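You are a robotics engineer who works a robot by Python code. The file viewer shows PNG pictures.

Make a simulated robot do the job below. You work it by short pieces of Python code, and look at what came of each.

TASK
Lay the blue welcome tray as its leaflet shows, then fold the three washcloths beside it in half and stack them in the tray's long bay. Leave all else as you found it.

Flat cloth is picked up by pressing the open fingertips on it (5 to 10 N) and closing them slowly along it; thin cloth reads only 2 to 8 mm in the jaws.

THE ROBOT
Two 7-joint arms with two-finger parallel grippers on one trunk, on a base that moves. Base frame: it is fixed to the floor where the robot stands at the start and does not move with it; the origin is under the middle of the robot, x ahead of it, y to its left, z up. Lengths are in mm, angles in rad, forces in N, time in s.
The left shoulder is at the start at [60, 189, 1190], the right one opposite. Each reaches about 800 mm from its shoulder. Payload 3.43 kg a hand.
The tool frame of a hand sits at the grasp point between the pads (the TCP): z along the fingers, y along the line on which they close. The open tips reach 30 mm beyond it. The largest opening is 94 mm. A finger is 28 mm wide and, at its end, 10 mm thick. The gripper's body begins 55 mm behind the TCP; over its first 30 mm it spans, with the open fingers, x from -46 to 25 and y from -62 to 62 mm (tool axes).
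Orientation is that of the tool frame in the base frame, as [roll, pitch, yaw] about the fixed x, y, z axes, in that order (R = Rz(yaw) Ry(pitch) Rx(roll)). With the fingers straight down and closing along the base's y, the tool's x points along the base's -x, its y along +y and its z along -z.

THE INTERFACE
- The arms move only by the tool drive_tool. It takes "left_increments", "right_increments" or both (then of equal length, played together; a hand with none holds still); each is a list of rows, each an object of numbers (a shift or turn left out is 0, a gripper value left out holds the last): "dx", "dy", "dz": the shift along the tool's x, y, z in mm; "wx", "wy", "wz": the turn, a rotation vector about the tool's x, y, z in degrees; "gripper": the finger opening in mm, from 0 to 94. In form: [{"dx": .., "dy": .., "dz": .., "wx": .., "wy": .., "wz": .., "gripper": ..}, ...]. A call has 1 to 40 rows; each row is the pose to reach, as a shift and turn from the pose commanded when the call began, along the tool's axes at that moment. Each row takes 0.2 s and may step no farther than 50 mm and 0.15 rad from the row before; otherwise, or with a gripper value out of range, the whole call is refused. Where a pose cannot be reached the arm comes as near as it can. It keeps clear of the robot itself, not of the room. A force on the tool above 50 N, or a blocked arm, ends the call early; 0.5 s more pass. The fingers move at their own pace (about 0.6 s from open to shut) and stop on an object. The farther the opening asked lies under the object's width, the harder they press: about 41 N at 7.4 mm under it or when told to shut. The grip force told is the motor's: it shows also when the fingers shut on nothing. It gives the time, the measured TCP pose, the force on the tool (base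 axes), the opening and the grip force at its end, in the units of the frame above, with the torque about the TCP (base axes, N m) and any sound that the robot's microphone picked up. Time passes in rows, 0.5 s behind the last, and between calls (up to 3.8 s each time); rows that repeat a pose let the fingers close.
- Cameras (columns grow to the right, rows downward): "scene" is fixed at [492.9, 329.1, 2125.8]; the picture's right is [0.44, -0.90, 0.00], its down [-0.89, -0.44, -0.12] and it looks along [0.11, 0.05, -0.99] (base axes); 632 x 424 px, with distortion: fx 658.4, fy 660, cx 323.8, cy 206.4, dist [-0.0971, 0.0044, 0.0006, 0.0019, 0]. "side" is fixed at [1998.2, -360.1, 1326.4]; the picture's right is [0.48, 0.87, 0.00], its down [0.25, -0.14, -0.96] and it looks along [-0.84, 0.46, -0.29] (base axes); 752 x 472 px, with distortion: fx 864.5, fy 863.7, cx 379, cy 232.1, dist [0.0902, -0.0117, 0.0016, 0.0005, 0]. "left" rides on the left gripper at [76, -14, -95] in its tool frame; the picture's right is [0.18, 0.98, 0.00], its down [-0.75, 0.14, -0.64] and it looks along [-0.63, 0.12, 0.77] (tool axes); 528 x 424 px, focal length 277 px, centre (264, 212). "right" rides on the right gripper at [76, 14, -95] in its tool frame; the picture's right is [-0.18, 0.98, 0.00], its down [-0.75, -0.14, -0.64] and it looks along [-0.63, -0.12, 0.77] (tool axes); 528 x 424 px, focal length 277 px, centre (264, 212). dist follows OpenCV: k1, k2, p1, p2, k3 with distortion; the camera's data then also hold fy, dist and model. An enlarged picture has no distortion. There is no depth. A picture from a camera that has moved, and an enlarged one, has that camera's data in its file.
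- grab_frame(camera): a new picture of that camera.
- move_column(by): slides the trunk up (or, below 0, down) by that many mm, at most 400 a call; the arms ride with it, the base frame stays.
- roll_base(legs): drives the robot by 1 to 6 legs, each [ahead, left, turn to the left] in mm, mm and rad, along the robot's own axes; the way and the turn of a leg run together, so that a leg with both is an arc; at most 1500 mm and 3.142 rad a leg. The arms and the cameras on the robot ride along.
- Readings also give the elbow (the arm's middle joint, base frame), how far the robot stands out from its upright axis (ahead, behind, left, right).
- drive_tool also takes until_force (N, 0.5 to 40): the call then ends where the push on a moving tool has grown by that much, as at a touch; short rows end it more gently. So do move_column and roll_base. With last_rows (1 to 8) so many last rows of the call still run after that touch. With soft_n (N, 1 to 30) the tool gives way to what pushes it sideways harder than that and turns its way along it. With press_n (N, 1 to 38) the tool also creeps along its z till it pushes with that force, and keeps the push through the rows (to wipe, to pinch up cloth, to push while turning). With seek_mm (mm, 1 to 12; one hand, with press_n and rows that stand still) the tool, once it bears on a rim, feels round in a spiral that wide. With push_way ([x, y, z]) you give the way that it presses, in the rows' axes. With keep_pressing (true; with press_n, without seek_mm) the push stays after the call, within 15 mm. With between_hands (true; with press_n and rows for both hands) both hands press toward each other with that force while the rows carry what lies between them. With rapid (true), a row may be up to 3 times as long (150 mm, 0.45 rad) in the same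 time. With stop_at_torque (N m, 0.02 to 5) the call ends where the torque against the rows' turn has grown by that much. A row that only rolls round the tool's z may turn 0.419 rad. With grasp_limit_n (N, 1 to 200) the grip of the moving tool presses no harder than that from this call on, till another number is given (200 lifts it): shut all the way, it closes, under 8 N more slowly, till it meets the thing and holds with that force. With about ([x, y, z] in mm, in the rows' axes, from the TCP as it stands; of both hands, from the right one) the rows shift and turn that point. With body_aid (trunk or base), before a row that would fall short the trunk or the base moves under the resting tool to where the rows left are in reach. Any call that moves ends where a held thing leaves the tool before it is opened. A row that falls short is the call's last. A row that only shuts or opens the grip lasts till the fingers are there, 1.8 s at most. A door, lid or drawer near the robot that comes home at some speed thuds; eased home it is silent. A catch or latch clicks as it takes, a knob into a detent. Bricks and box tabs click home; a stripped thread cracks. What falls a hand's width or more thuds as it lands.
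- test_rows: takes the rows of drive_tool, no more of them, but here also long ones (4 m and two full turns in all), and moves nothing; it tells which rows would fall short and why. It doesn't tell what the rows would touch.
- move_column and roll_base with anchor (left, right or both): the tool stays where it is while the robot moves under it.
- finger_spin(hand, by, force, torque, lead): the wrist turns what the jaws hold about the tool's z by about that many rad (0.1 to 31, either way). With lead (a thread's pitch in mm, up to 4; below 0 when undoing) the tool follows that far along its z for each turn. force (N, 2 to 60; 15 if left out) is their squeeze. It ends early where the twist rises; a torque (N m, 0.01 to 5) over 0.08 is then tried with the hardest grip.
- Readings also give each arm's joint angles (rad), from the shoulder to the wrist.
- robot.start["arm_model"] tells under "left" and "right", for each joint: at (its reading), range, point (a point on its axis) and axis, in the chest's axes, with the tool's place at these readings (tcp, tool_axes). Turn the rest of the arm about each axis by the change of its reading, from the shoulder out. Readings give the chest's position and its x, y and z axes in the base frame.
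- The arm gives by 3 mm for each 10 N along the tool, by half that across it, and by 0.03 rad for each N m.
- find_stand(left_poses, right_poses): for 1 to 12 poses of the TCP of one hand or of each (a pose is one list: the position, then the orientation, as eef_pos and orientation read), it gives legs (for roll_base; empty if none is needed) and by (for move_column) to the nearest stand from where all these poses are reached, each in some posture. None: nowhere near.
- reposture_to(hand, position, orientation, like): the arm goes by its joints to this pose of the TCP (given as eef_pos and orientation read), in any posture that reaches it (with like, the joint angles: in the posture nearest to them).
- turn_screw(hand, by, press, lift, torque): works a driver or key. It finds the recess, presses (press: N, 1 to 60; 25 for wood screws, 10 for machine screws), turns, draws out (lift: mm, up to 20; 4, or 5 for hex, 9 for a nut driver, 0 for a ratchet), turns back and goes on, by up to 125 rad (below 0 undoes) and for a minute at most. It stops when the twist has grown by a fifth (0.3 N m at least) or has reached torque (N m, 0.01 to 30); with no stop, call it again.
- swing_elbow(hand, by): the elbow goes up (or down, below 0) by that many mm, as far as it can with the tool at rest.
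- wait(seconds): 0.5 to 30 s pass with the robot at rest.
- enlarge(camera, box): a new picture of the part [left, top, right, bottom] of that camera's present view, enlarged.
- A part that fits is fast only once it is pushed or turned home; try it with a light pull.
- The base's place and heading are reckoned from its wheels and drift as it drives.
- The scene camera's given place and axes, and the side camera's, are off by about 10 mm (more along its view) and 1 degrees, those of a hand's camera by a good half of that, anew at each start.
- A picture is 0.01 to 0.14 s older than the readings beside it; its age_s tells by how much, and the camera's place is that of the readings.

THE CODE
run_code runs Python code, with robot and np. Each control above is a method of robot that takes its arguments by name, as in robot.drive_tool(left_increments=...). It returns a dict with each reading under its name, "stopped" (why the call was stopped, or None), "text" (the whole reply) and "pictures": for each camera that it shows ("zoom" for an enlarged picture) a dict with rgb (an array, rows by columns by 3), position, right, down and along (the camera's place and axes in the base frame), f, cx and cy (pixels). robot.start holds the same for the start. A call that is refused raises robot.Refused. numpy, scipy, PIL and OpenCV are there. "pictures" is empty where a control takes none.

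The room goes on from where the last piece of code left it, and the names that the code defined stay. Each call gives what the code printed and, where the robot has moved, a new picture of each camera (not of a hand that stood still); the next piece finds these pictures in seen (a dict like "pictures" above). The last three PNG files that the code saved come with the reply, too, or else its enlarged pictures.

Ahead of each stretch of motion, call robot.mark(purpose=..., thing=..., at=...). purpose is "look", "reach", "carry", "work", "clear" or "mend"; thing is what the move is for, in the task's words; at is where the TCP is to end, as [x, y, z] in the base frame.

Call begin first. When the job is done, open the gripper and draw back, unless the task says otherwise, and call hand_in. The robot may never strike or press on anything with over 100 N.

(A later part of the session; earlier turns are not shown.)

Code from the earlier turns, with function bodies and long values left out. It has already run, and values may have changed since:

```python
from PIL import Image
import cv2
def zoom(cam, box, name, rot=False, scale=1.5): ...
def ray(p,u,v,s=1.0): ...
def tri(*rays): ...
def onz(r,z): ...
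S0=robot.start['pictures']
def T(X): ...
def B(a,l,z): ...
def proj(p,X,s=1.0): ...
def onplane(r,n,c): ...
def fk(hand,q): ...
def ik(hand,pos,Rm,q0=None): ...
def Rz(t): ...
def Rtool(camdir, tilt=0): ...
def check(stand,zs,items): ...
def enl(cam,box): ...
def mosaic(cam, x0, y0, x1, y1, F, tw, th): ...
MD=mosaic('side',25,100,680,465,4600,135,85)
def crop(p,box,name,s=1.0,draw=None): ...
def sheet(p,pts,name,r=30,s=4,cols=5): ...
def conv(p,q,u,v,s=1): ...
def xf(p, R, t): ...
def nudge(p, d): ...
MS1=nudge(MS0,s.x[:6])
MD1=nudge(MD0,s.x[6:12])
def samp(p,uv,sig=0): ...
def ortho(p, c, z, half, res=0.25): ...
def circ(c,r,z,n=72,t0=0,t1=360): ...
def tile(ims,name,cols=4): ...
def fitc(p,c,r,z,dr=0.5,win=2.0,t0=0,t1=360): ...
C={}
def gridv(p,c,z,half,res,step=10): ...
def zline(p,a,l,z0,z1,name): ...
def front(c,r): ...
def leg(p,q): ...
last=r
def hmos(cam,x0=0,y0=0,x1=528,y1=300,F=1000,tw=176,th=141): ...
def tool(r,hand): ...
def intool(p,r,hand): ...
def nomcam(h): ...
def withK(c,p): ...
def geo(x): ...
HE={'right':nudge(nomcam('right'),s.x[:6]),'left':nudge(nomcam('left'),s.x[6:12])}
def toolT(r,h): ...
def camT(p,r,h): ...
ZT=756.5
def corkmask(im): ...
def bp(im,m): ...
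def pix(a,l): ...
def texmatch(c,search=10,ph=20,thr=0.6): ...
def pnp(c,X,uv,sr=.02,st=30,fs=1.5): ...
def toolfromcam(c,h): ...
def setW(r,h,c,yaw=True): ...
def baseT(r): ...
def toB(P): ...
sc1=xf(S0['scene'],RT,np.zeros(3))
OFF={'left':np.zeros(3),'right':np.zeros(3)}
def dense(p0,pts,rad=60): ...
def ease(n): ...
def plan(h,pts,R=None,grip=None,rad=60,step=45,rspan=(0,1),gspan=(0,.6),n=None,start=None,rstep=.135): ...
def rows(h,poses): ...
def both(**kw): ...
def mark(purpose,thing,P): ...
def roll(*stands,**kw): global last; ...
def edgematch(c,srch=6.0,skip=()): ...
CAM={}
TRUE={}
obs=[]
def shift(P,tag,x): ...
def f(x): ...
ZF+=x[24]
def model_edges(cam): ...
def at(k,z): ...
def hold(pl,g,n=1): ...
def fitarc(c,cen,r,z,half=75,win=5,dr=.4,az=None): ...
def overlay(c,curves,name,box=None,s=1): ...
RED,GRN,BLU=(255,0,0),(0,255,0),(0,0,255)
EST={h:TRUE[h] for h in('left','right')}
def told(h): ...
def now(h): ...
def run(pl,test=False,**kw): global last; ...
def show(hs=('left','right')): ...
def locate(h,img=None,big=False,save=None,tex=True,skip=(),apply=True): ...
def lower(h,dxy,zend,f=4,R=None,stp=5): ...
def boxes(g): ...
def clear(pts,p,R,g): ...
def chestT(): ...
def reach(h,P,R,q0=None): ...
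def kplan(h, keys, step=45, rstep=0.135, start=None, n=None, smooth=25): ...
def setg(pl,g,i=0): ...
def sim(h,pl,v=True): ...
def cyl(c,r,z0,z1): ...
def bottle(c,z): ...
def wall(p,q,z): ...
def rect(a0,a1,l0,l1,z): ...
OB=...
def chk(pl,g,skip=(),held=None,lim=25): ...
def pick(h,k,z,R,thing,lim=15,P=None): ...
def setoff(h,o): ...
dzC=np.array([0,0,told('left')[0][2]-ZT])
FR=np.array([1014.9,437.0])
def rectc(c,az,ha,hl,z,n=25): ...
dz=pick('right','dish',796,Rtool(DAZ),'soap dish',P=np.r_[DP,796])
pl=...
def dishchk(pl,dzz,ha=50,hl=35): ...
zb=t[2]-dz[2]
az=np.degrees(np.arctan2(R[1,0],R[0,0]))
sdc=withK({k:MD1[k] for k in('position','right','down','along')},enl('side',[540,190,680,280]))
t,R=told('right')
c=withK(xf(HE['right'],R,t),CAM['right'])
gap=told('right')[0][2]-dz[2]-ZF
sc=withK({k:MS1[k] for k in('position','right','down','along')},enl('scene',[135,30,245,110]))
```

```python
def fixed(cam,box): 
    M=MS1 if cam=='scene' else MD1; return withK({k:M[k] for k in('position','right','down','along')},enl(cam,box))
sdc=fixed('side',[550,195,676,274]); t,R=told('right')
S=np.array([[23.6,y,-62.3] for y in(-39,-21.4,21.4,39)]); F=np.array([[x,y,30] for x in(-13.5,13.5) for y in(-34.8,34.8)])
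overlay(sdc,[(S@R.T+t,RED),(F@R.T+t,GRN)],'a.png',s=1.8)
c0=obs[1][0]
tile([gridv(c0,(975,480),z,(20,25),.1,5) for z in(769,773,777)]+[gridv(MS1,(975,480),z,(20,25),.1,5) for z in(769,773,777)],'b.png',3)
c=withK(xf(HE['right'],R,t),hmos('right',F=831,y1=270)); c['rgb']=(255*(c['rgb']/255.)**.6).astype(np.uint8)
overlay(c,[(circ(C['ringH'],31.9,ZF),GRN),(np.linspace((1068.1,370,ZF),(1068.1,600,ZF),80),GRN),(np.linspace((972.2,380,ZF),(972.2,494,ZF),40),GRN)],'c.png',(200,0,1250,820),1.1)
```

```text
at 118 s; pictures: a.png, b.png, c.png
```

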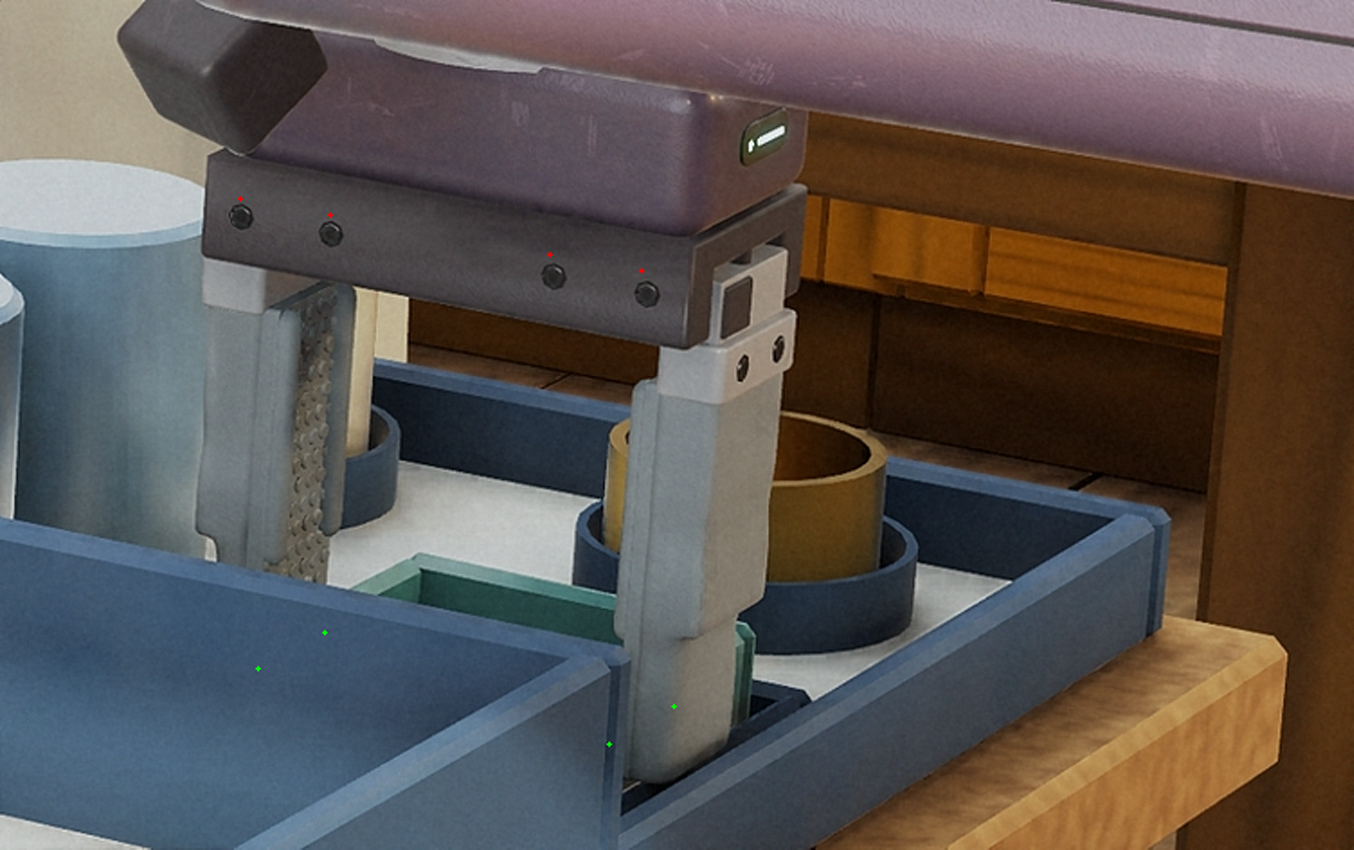

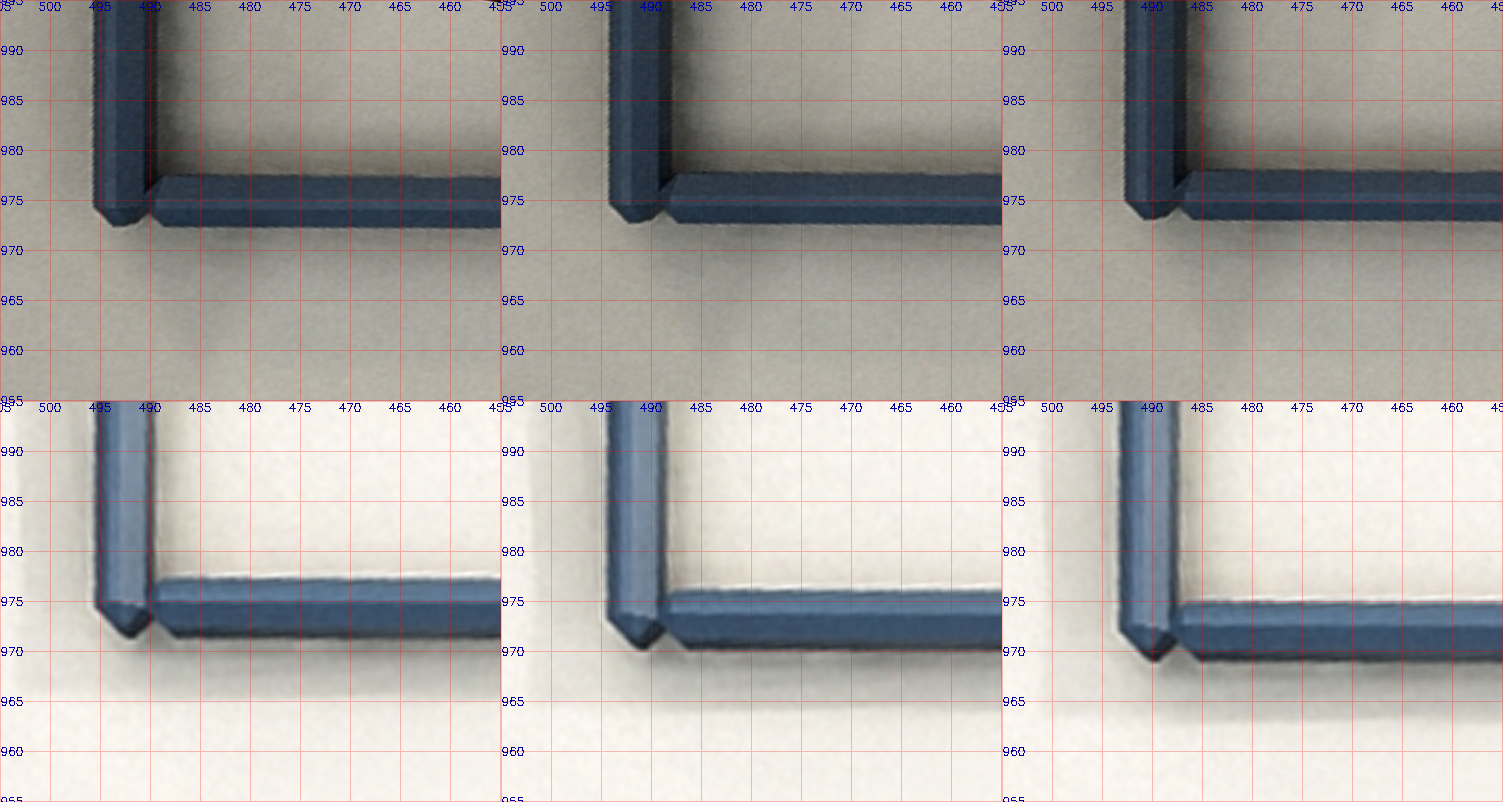

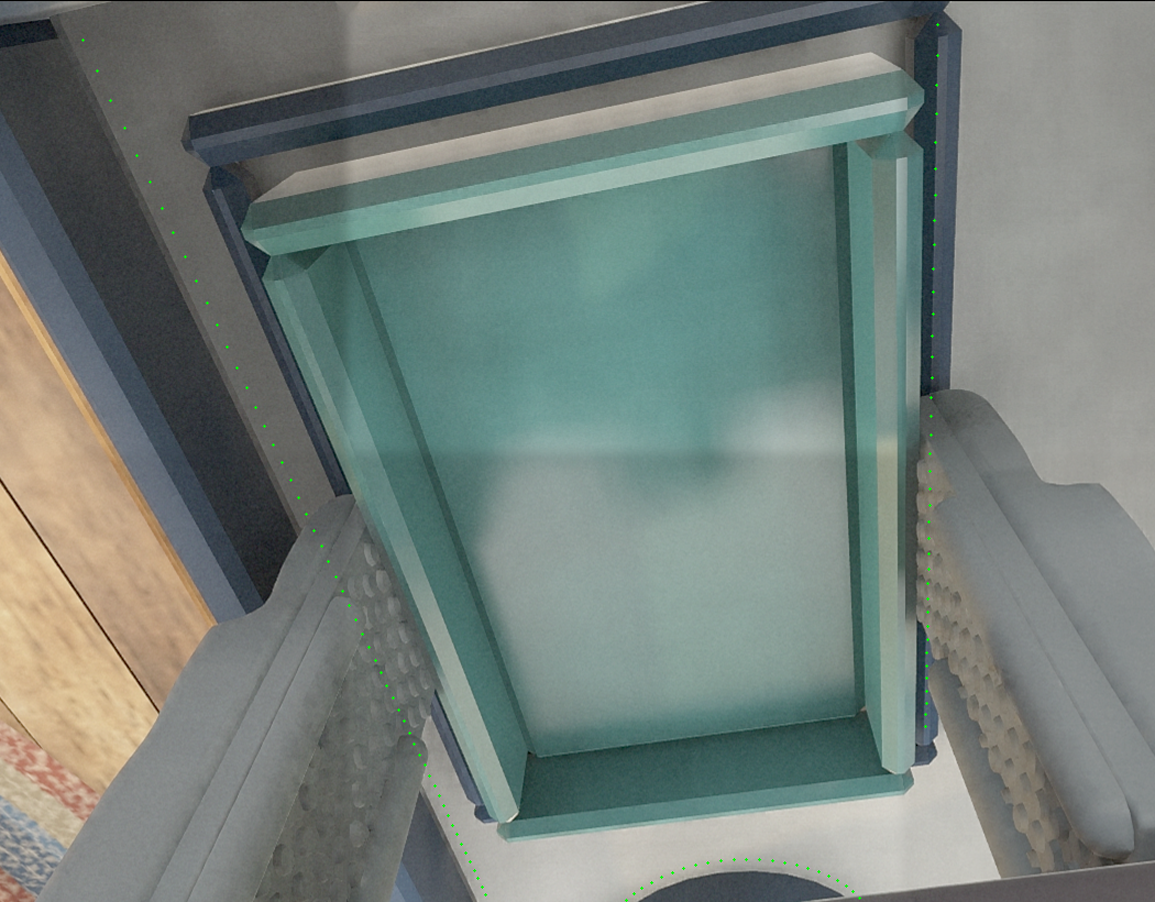

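```python
setoff('right',OFF['right']+[0,0,-3.8]); p,R=now('right')
OB['dish']=np.vstack([rectc(FR,-90,50,35,z) for z in(784,776)])
plR=plan('right',[p+[0,0,75],(1005,620,890),(990,790,900)],Rtool(-70),rad=[35,60],rspan=(.4,1))
plL=plan('left',[at('candle',810)+dzC,np.array([930,200,850])+dzC,np.array([1005,420,850])+dzC,at('ringH',840)+dzC+[0,-5,0],at('ringH',807)+dzC+[0,-5,0]],Rtool(-90),rad=[40,100,60,22])
chk(plR,78); chk(plL,40,held=(20,dzC[2])); print(len(plR),len(plL)); run({'right':plR,'left':plL},test=True)
```

```text
clearance {'low': (8.8, 0), 'dish': (5.8, 0)}
clearance {'holder': (10.0, 19)}
12 20
20 rows: every row is in reach
at 118 s; pictures: scene, side
```

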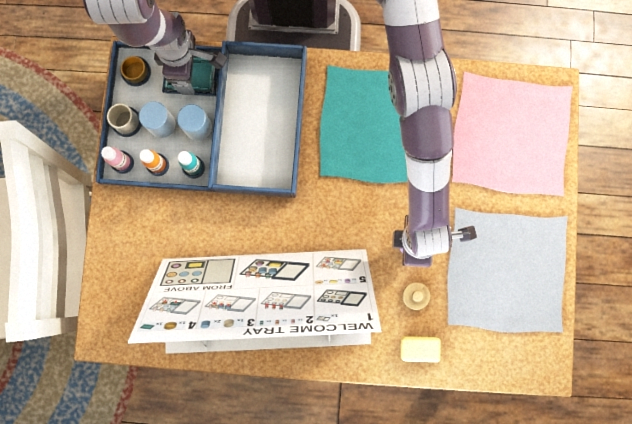

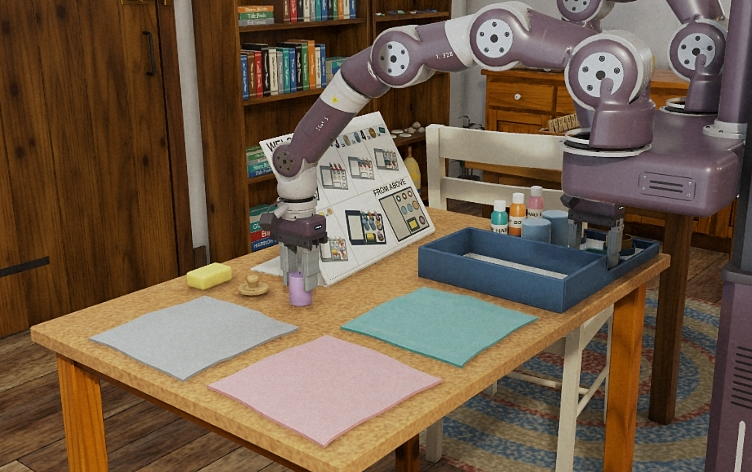

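```python
mark('clear','soap dish',p+[0,0,30]); run({'right':[(p,R,78)]})
mark('carry','candle',at('ringH',ZF+4)+dzC); run({'right':plR,'left':plL})
img=hmos('left',F=831,y1=270)
c=locate('left',img=img,save='a.png',apply=False); t,R=TRUE['left']; zb=t[2]-dzC[2]
x=fitarc(c,t,19.6,zb,half=55); top=fitc(c,t,19.6,zb+54.5,win=3); rim=fitarc(c,C['ringH'],26,ZF+32.2,half=70,win=3); print('foot',x,'top',top,'rim',rim)
overlay(c,[(circ(x,19.6,zb),GRN),(circ(rim,26,ZF+32.2),RED),(circ(top,top[2],zb+54.5),BLU)],'b.png',(450,100,1150,820),1.2)
```

```text
t 118.7 rows 1 stopped: None []
right T [1014.5  437.2  804.9] az -89.8 z [-0.     0.003 -1.   ] gap 77.6 grip 0.0 F [-0.1, -0.3, 0.1] q [-0.08  0.44  1.3   1.73  0.01 -0.32  1.64]
left off aim by [ 1.6 -0.2  5.6] 0.013
t 123.7 rows 20 stopped: None []
right T [988.9 790.8 900.3] az -70.0 z [-0.001 -0.001 -1.   ] gap 77.6 grip 0.0 F [0.1, 0.0, -0.1] q [1.06 0.64 0.56 1.56 0.   0.38 0.16]
left T [1016.8  552.   876.8] az -90.1 z [ 0.013  0.003 -1.   ] gap 39.0 grip 12.1 F [0.1, 0.2, -0.5] q [-1.23  1.09  0.29  1.04  0.02  0.72 -0.36]
left edges 69 (0.22) tex 0 (-1.00) true [1016.6  558.1  877.4] corr [-0.2  6.1  0.6] rot [0.15 0.13 0.19] sd [0.5 0.7 0.5] z [ 0.01   0.006 -1.   ]
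foot [1017.02577276  559.26710784] top [1016.88209581  559.4355828    18.91294597] rim [1014.3530439   556.69691679]
at 124 s; pictures: scene, right, left, side, a.png, b.png
```

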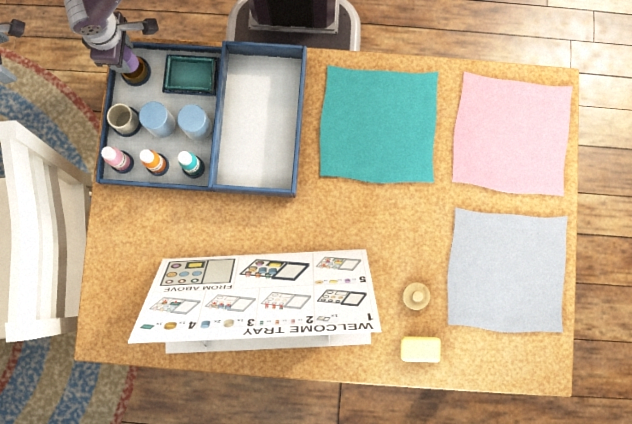

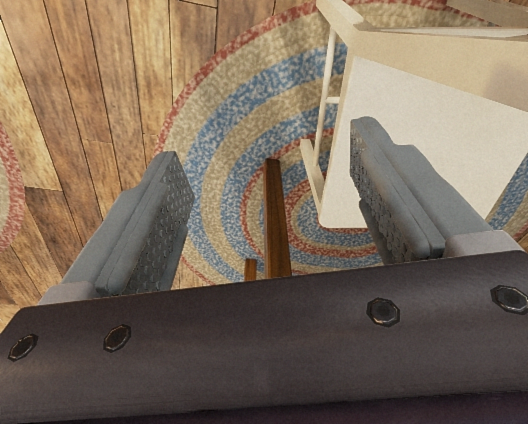

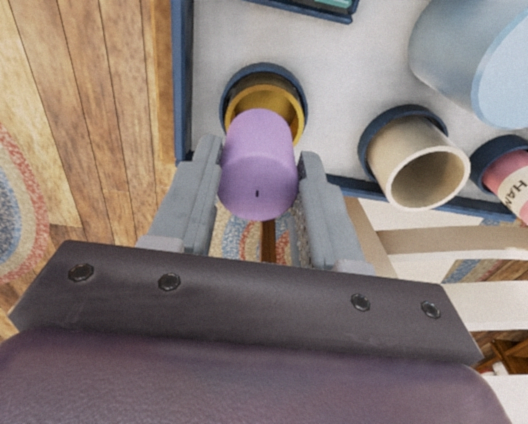

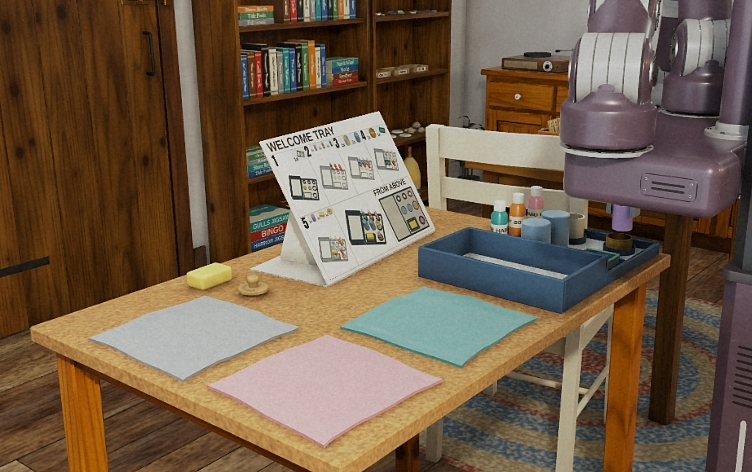

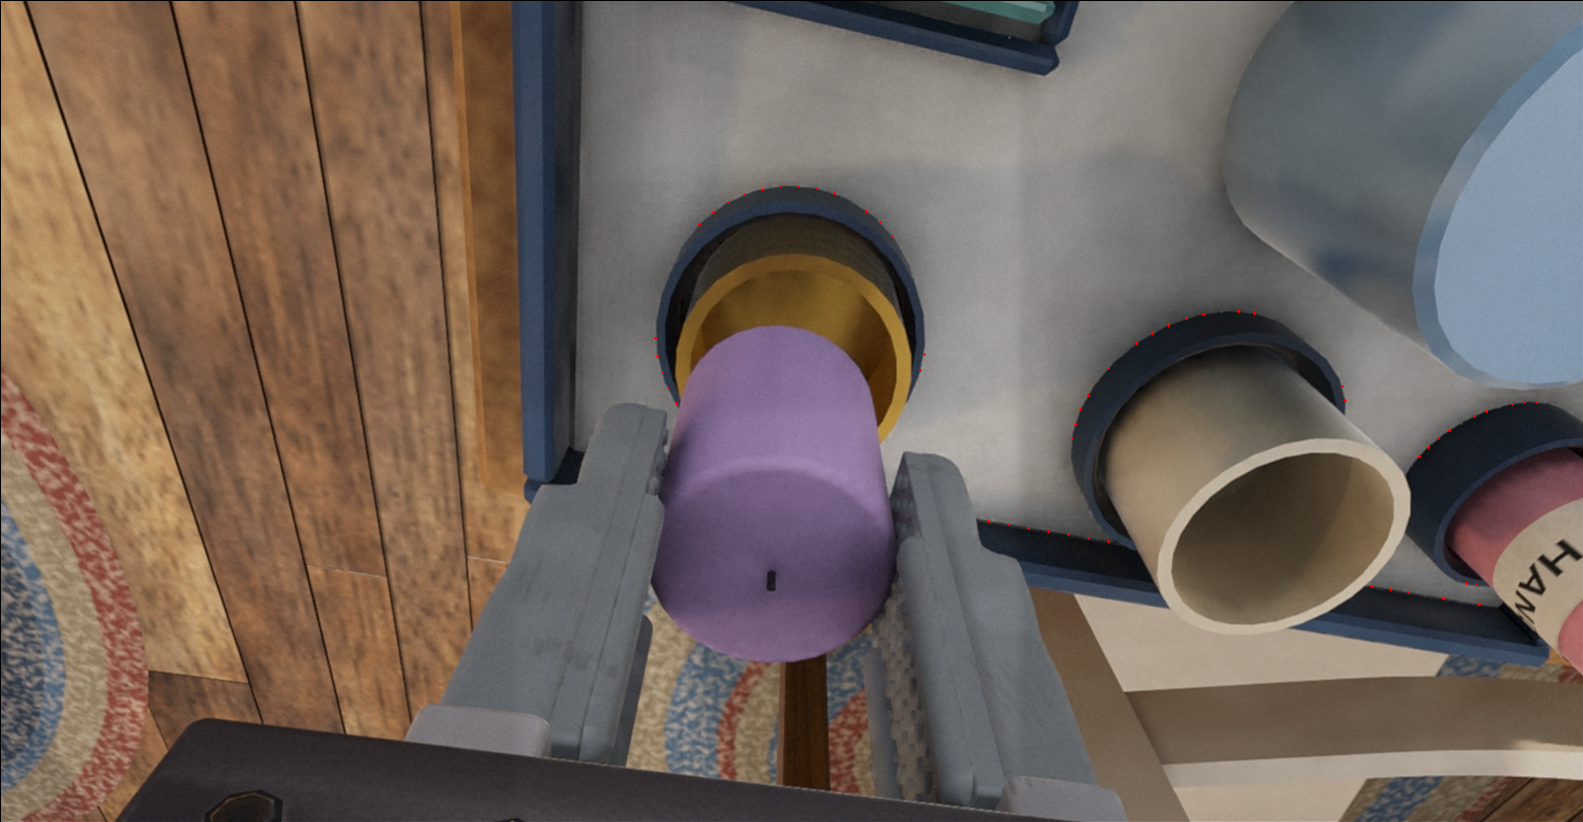

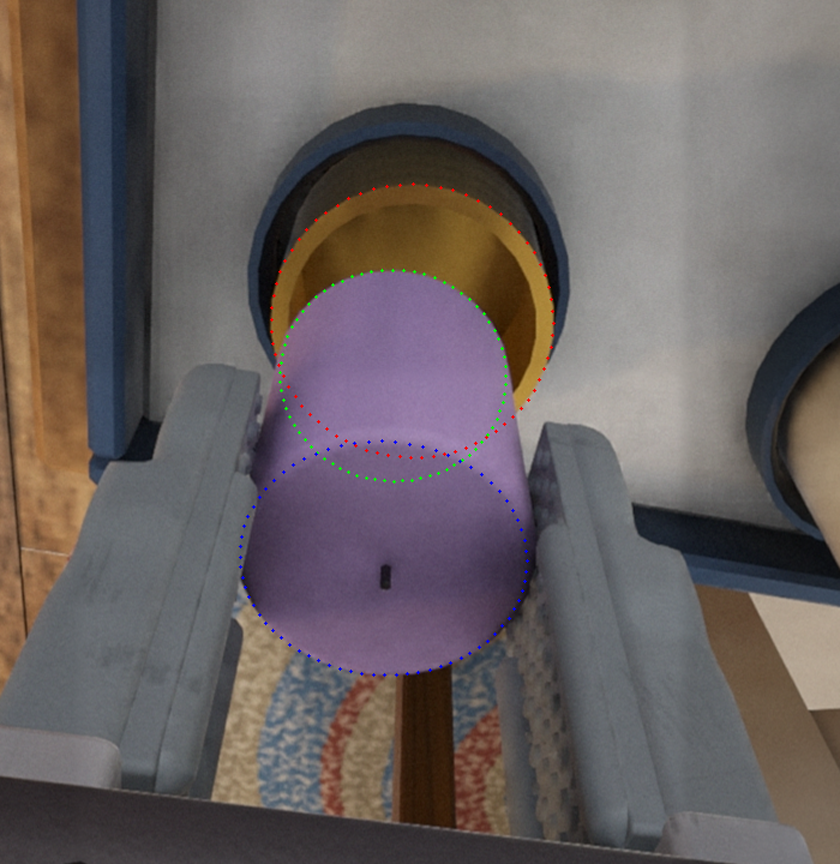

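```python
def accept(h): OFF[h]=OFF[h]+TRUE[h][0]-told(h)[0]; EST[h]=TRUE[h]
accept('left')
lower('left',rim-x+[0,.3],ZF+dzC[2]-2); gap=told('left')[0][2]-dzC[2]-ZF; print('foot over tray floor',gap)
```

```text
left off aim by [0.7 0.4 6.6] 0.005
t 126.4 rows 11 stopped: stopped in row 11 (left hand): the force on the tool changed by as much as was asked; the commanded pose now lies on the row's line, as far along as the tool got ["stopped in row 11 (left hand): the force on the tool changed by as much as was asked; the commanded pose now lies on the row's line, as far along as the tool got"]
left T [1014.7  556.2  833.4] az -90.1 z [ 0.013  0.002 -1.   ] gap 39.0 grip 12.3 F [-0.1, 0.4, -0.1] q [-1.23  1.21  0.29  0.96  0.02  0.68 -0.36]
foot over tray floor 4.606040197598304
at 126 s; pictures: scene, left, side
```

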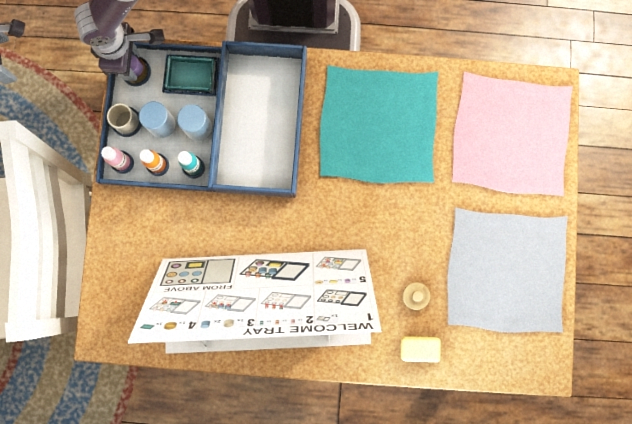

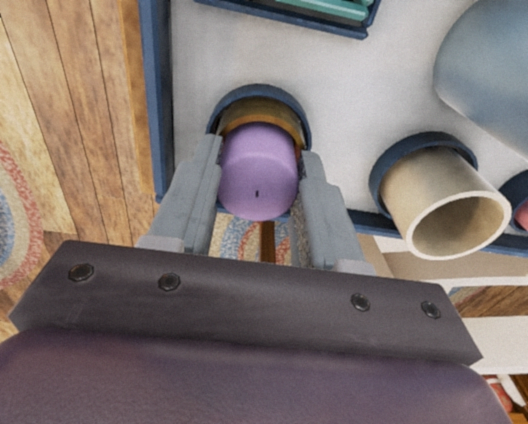

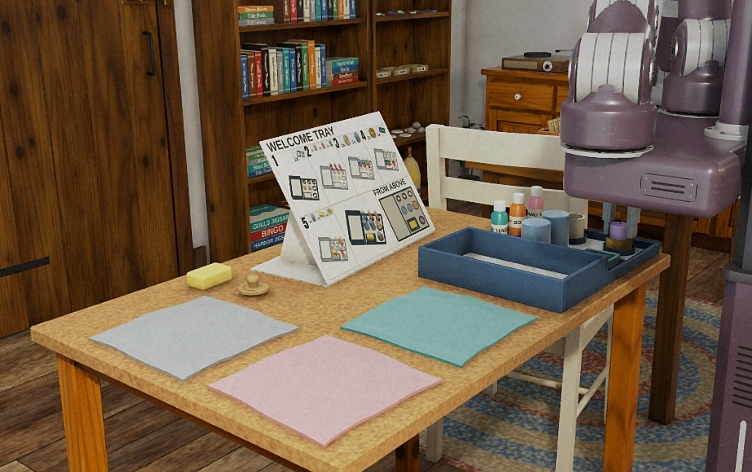

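```python
print(baseT(last),[onz(ray(sc1,295,27),z).round(0) for z in (230,250,270)])
cc=fixed('side',[640,150,752,472]); crop(cc,[0,0,752,472],'a.png',1.3)
print([onplane(ray(MD1,*conv(S0['side'],MD,722,300)),np.array([0,1.,0]),l).round(0) for l in (130,150,170)])
OB['candle']=cyl(C['ringH'],20,ZF,830); p,R=now('left')
plL=plan('left',[p+[0,0,60],(980,330,900),(770,-30,880)],Rtool(-88),rad=[25,100],grip=72,gspan=(.3,1))
plR=plan('right',[(985,560,915),(910,330,905)],Rtool(-90),rad=[100],grip=46,n=15); plR=[(now('right')[0],now('right')[1],None)]*5+plR
chk(plL,56); chk(plR,78); print(len(plL),len(plR),[int(np.linalg.norm(a[0][:2]-b[0][:2])) for a,b in zip(plR,plL)]); run({'right':plR,'left':plL},test=True)
```

```text
(np.float64(1246.7262728864248), np.float64(268.39211743689697), np.float64(180.2660062992734)) [array([1358.,  262.,  230.]), array([1350.,  260.,  250.]), array([1342.,  259.,  270.])]
[array([1354.,  130.,  870.]), array([1348.,  150.,  862.]), array([1342.,  170.,  855.])]
clearance {'holder': (20.7, 0), 'candle': (7.7, 0)}
clearance {}
18 20 [235, 235, 270, 312, 355, 385, 403, 409, 413, 418, 422, 428, 433, 439, 445, 452, 444, 422]
20 rows: every row is in reach
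at 126 s; pictures: scene, side, a.png
```

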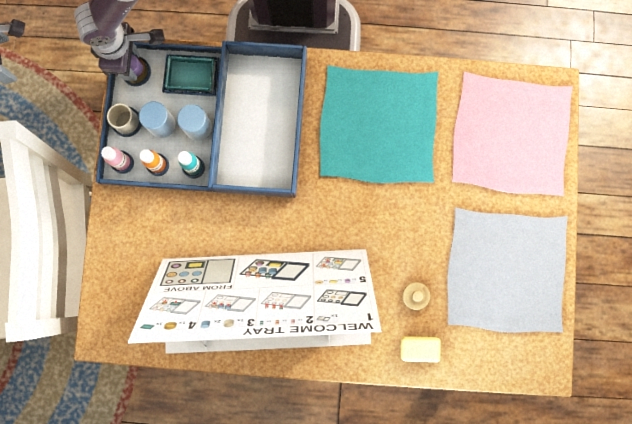

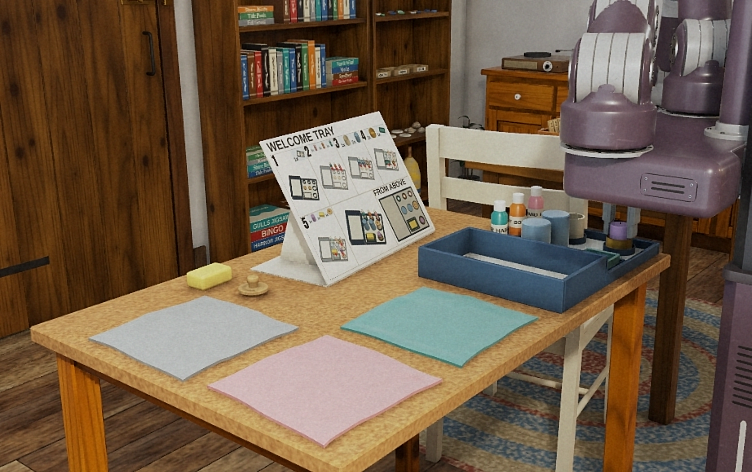

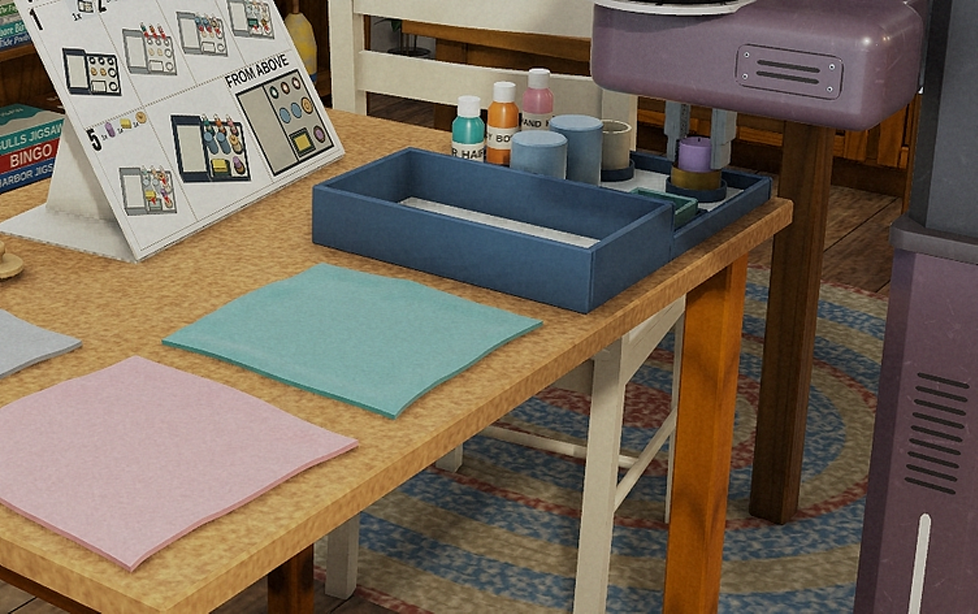

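```python
SP=np.array([475.7,-81.3]); SAZ=-88.1
mark('clear','candle',p+[0,0,30]); run({'left':[(p,R,56)]})
mark('reach','soap',np.r_[SP,802]); run({'right':plR,'left':plL})
def resync():
    for h in EST: EST[h]=told(h)
roll((1055,70,180)); resync()
locate('left',big=True); locate('right',big=True)
pl=plan('left',[np.r_[SP+[10,-15],865],np.r_[SP,845]],Rtool(SAZ),rad=[40],step=40); chk(pl,72)
run({'left':pl+plan('left',[np.r_[SP,800]],start=pl[-1][:2])},test=True)
```

```text
t 127.0 rows 1 stopped: None []
left T [1013.9  556.1  833.6] az -90.0 z [ 0.013  0.002 -1.   ] gap 56.0 grip 0.0 F [0.0, 0.1, -0.3] q [-1.23  1.21  0.29  0.96  0.02  0.69 -0.36]
left off aim by [-3.2  0.6  1.8] 0.004
t 132.2 rows 20 stopped: None []
right T [908.5 331.2 905.2] az -90.0 z [-0.002  0.002 -1.   ] gap 47.6 grip 0.1 F [-0.2, -0.2, -0.2] q [-0.41  0.64  0.31  2.13 -0.03  0.05  2.01]
left T [766.8 -29.4 881.8] az -88.1 z [ 0.004  0.    -1.   ] gap 72.0 grip 0.0 F [0.0, 0.2, -0.1] q [ 0.24  0.79  0.51  1.36 -0.    0.48 -1.78]
None [1053.2   65.6  179.8] ['robot x, y, heading: [975.0, 449.5, -2.764]']
left T [ 572.2 -225.8  881.8] az -88.5 z [ 0.004  0.    -1.   ] gap 72.0 grip 0.1 F [0.0, 0.5, -0.2] q [ 0.24  0.79  0.51  1.36 -0.    0.48 -1.78]
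right T [716.2 133.9 905.4] az -90.3 z [-0.002  0.002 -1.   ] gap 47.6 grip 0.0 F [-0.2, -0.1, -0.1] q [-0.41  0.64  0.31  2.13 -0.03  0.05  2.01]
left edges 0 (-1.00) tex 208 (0.15) true [ 574.5 -231.8  880.3] corr [ 2.3 -6.  -1.5] rot [-0.17  0.48  0.24] sd [0.1 0.2 0.1] z [-0.005 -0.003 -1.   ]
  OFF [ 2.  -6.6 -0.8]
right edges 2 (0.66) tex 173 (0.29) true [718.9 132.6 906.9] corr [ 2.7 -1.3  1.5] rot [-0.27  0.4   0.03] sd [0.2 0.2 0.2] z [-0.009 -0.003 -1.   ]
  OFF [-1.4 -5.4  0.2]
clearance {}
9 rows: every row is in reach
at 135 s; pictures: scene, right, left, side, 469_zoom.png, 470_zoom.png, 471_zoom.png
```

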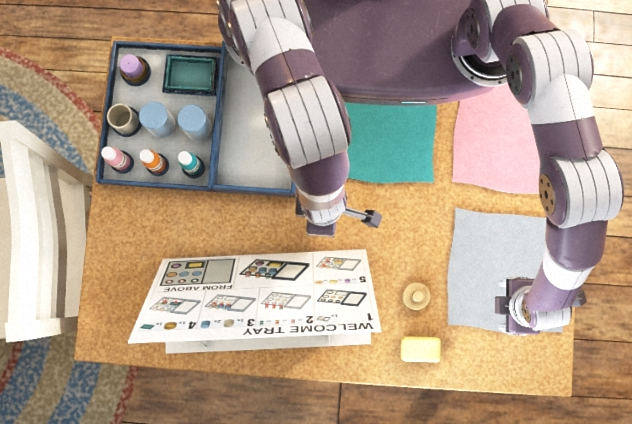

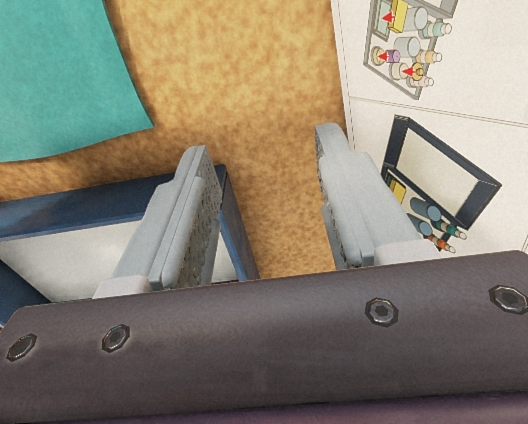

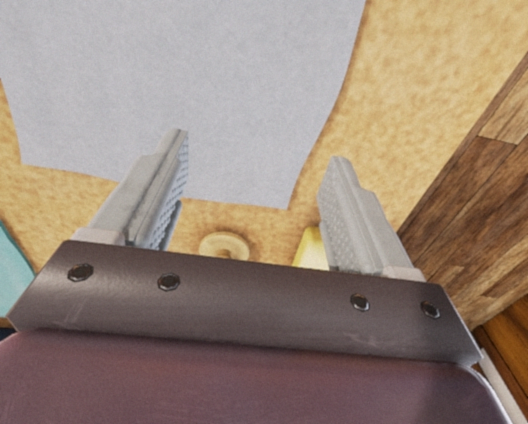

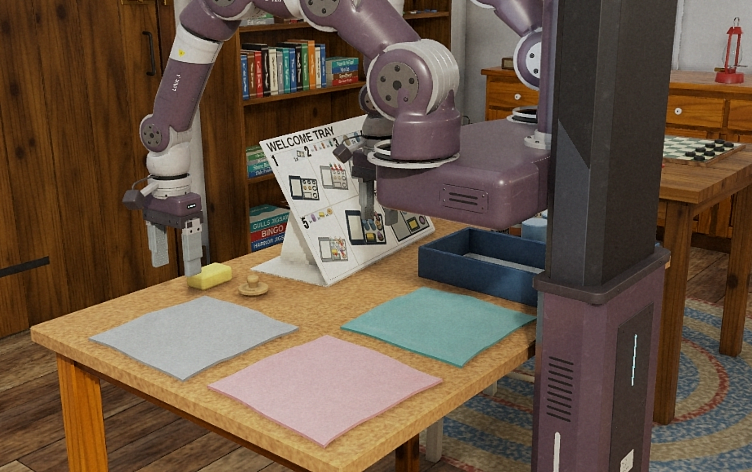

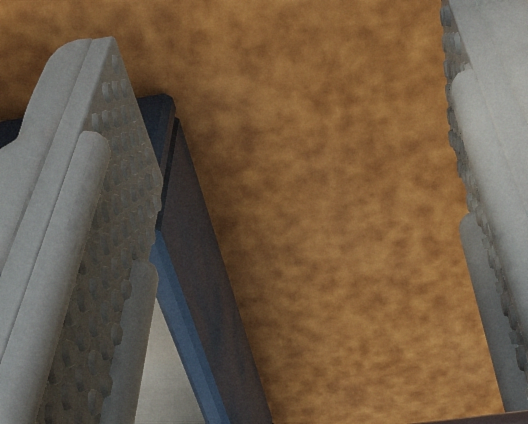

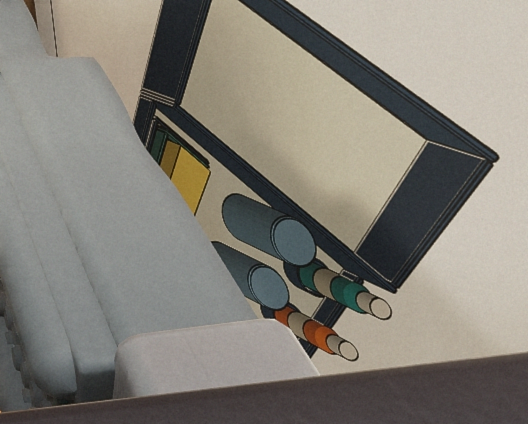

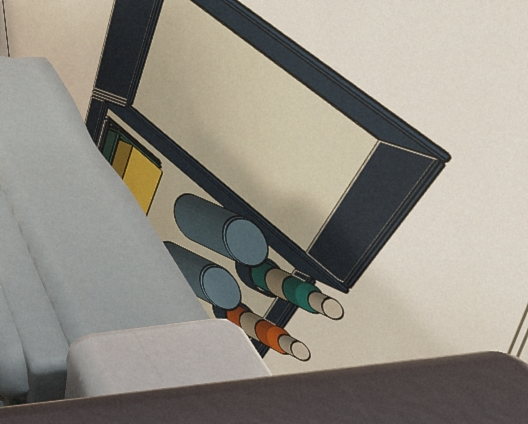

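```python
pl=plan('left',[np.r_[SP,862],np.r_[SP,801.5]],Rtool(SAZ),rad=[32],step=35); chk(pl,72)
mark('reach','soap',np.r_[SP,802]); run({'left':hold(pl,0)},grasp_limit_n=15)
c=locate('left',save='a.png'); dzS=np.array([0,0,TRUE['left'][0][2]-ZT]); print(dzS)
```

```text
clearance {}
t 139.3 rows 10 stopped: None []
left T [476.5 -79.8 801.1] az -88.4 z [ 0.009  0.003 -1.   ] gap 47.6 grip 12.0 F [0.1, 0.6, 0.3] q [-0.09  1.35  0.26  0.81  0.    0.74 -1.46]
left edges 0 (-1.00) tex 95 (0.41) true [476.1 -79.2 802. ] corr [-0.4  0.6  0.9] rot [-0.03  0.55  0.19] sd [0.2 0.2 0.1] z [-0.001  0.003 -1.   ]
  OFF [ 1.6 -6.   0.1]
[ 0.         0.        45.5111358]
at 139 s; pictures: scene, left, side, a.png
```

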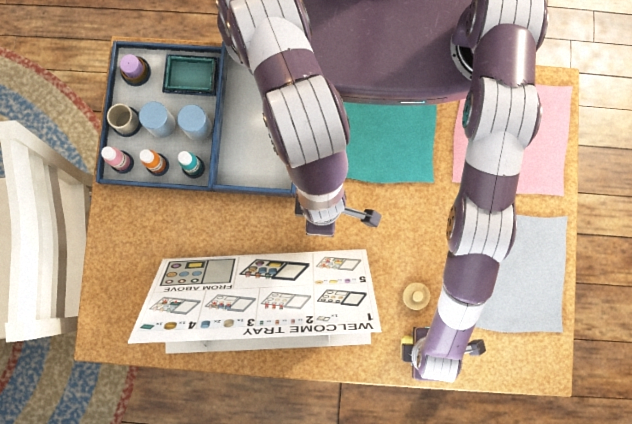

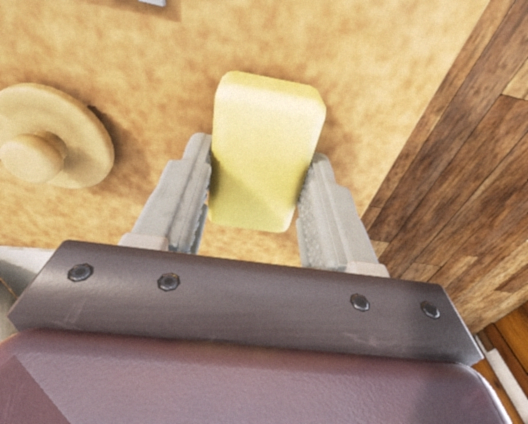

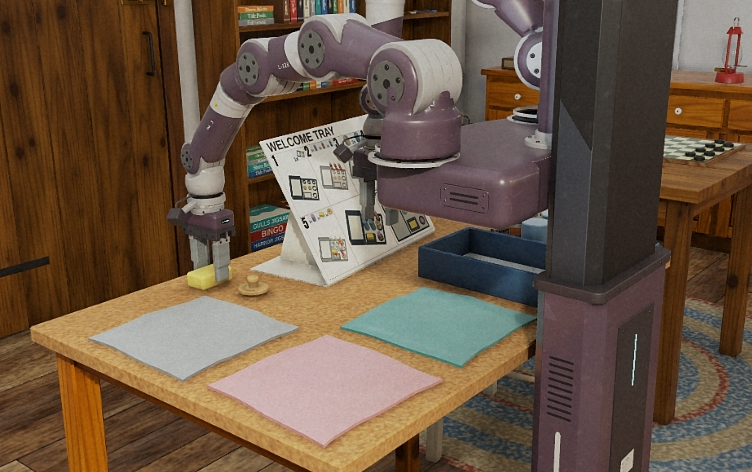

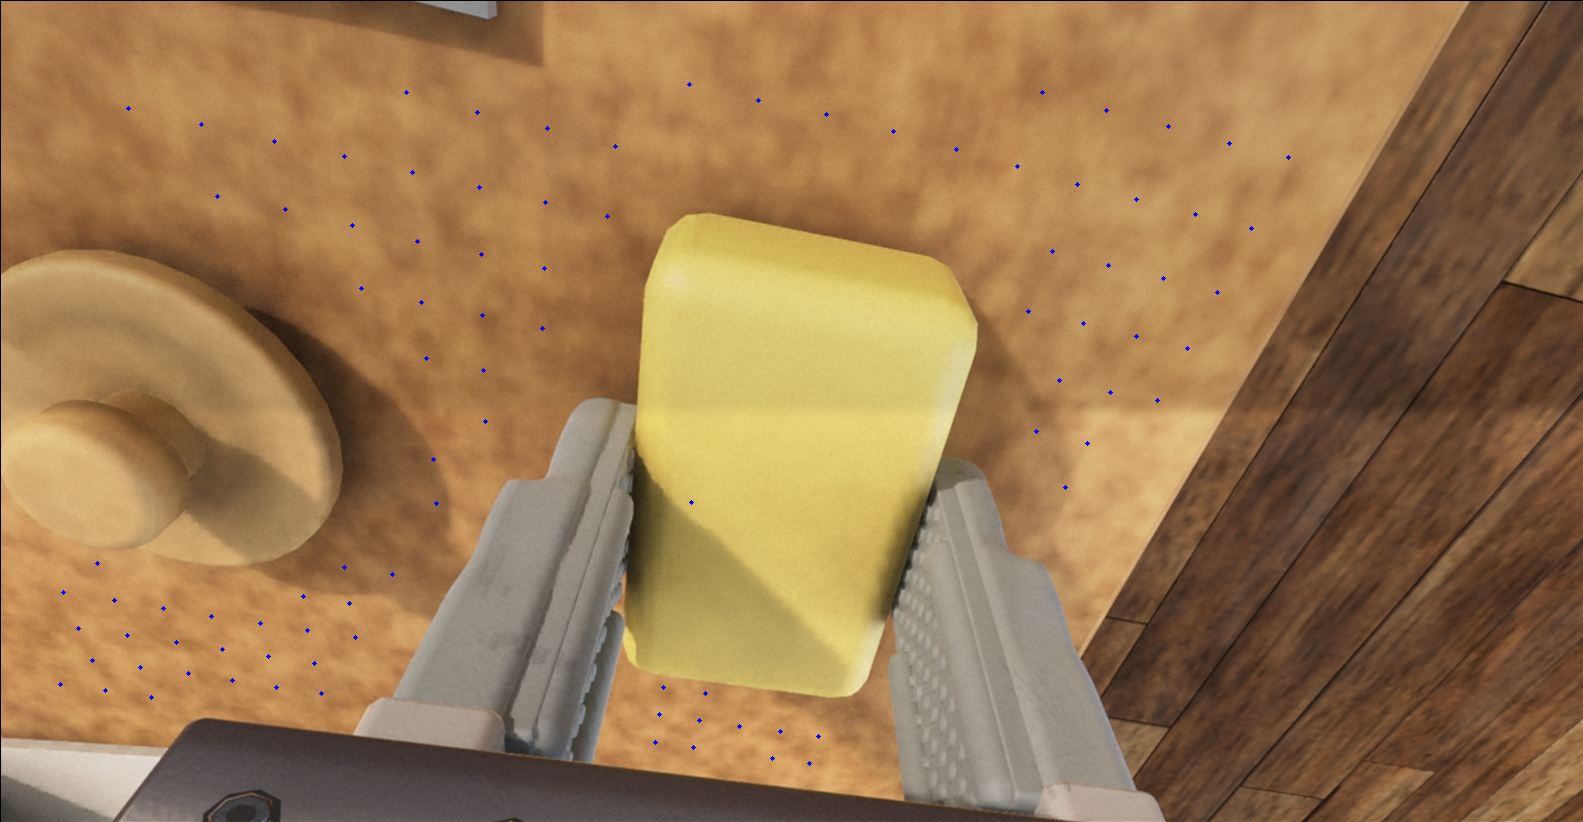

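```python
plL=plan('left',[np.r_[SP+[5,0],870],(560,-250,895),(690,-295,900)],Rtool(-90),rad=[35,70],step=42)
plR=plan('right',[(680,-20,895),at('knob',880),at('knob',848)],Rtool(-90),rad=[60,25],step=35); plR=[(now('right')[0],now('right')[1],None)]*4+plR
chk(plR,48); chk(plL,48); print(len(plL),len(plR),[int(np.linalg.norm(a[0][:2]-b[0][:2])) for a,b in zip(plR,plL+plL[-1:]*9)]); run({'right':plR+plan('right',[at('knob',803)],start=plR[-1][:2]),'left':plL},test=True)
```

```text
clearance {'leaf': (24.2, 10)}
clearance {}
11 15 [321, 321, 328, 345, 356, 357, 341, 318, 294, 274, 262, 254, 251, 251, 251]
17 rows: every row is in reach
at 139 s; pictures: scene, side
```

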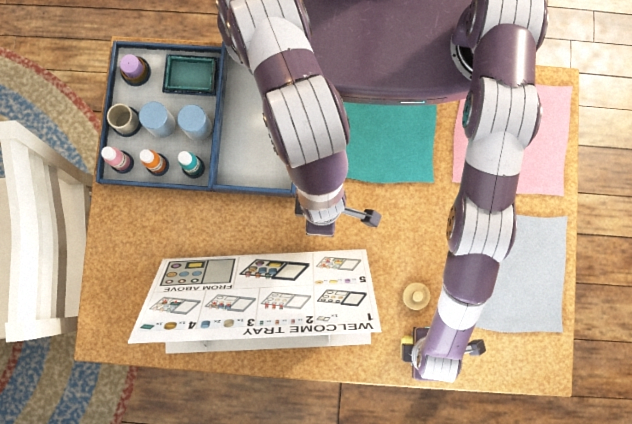

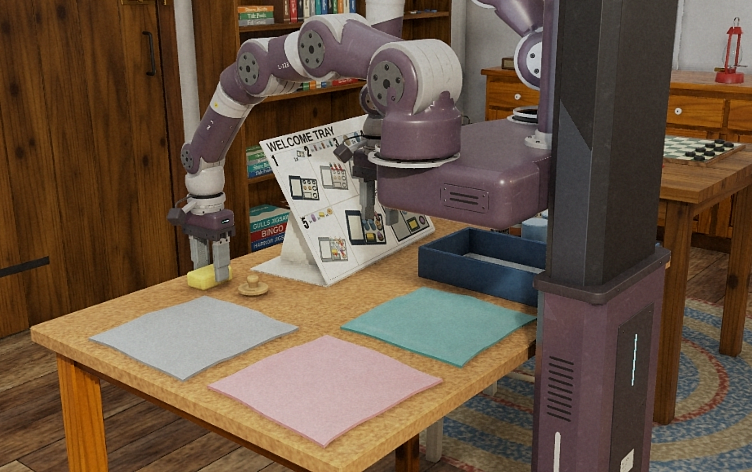

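```python
mark('reach','jar lid',at('knob',803)); run({'right':plR,'left':plL})
c=locate('right',save='a.png'); print(fitc(c,C['knob'],10.6,788,win=2),fitarc(c,C['lid'],27.8,765,half=60,win=2),C['knob'],C['lid'])
chk(plan('right',[at('knob',803)],Rtool(-90),step=15),48)
```

```text
left off aim by [-1.3 -1.3  2.1] 0.011
t 143.5 rows 15 stopped: None []
right T [581.1 -68.4 847.4] az -90.2 z [ 0.009  0.007 -1.   ] gap 47.6 grip 0.1 F [-0.1, -0.3, 0.1] q [-0.66  1.31  0.01  1.11  0.    0.72  2.23]
left T [ 688.7 -296.3  902.1] az -89.8 z [ 0.011  0.002 -1.   ] gap 47.6 grip 11.7 F [-0.2, 0.4, -1.4] q [ 0.5   0.51  0.66  1.68 -0.02  0.3  -2.05]
right edges 0 (-1.00) tex 272 (0.29) true [582.6 -69.  848.7] corr [ 1.6 -0.6  1.2] rot [-0.36  0.5   0.1 ] sd [0.1 0.1 0.1] z [-0.     0.001 -1.   ]
  OFF [ 0.1 -6.   1.5]
[580.8549219  -69.32814346  11.16876841] [581.7105452 -67.8580207] [581.53904936 -68.43407482  10.56924518 788.        ] [581.18260445 -68.31210471  27.84977214 769.        ]
clearance {'lid': (3.0, 5)}
at 144 s; pictures: scene, right, left, side, a.png
```

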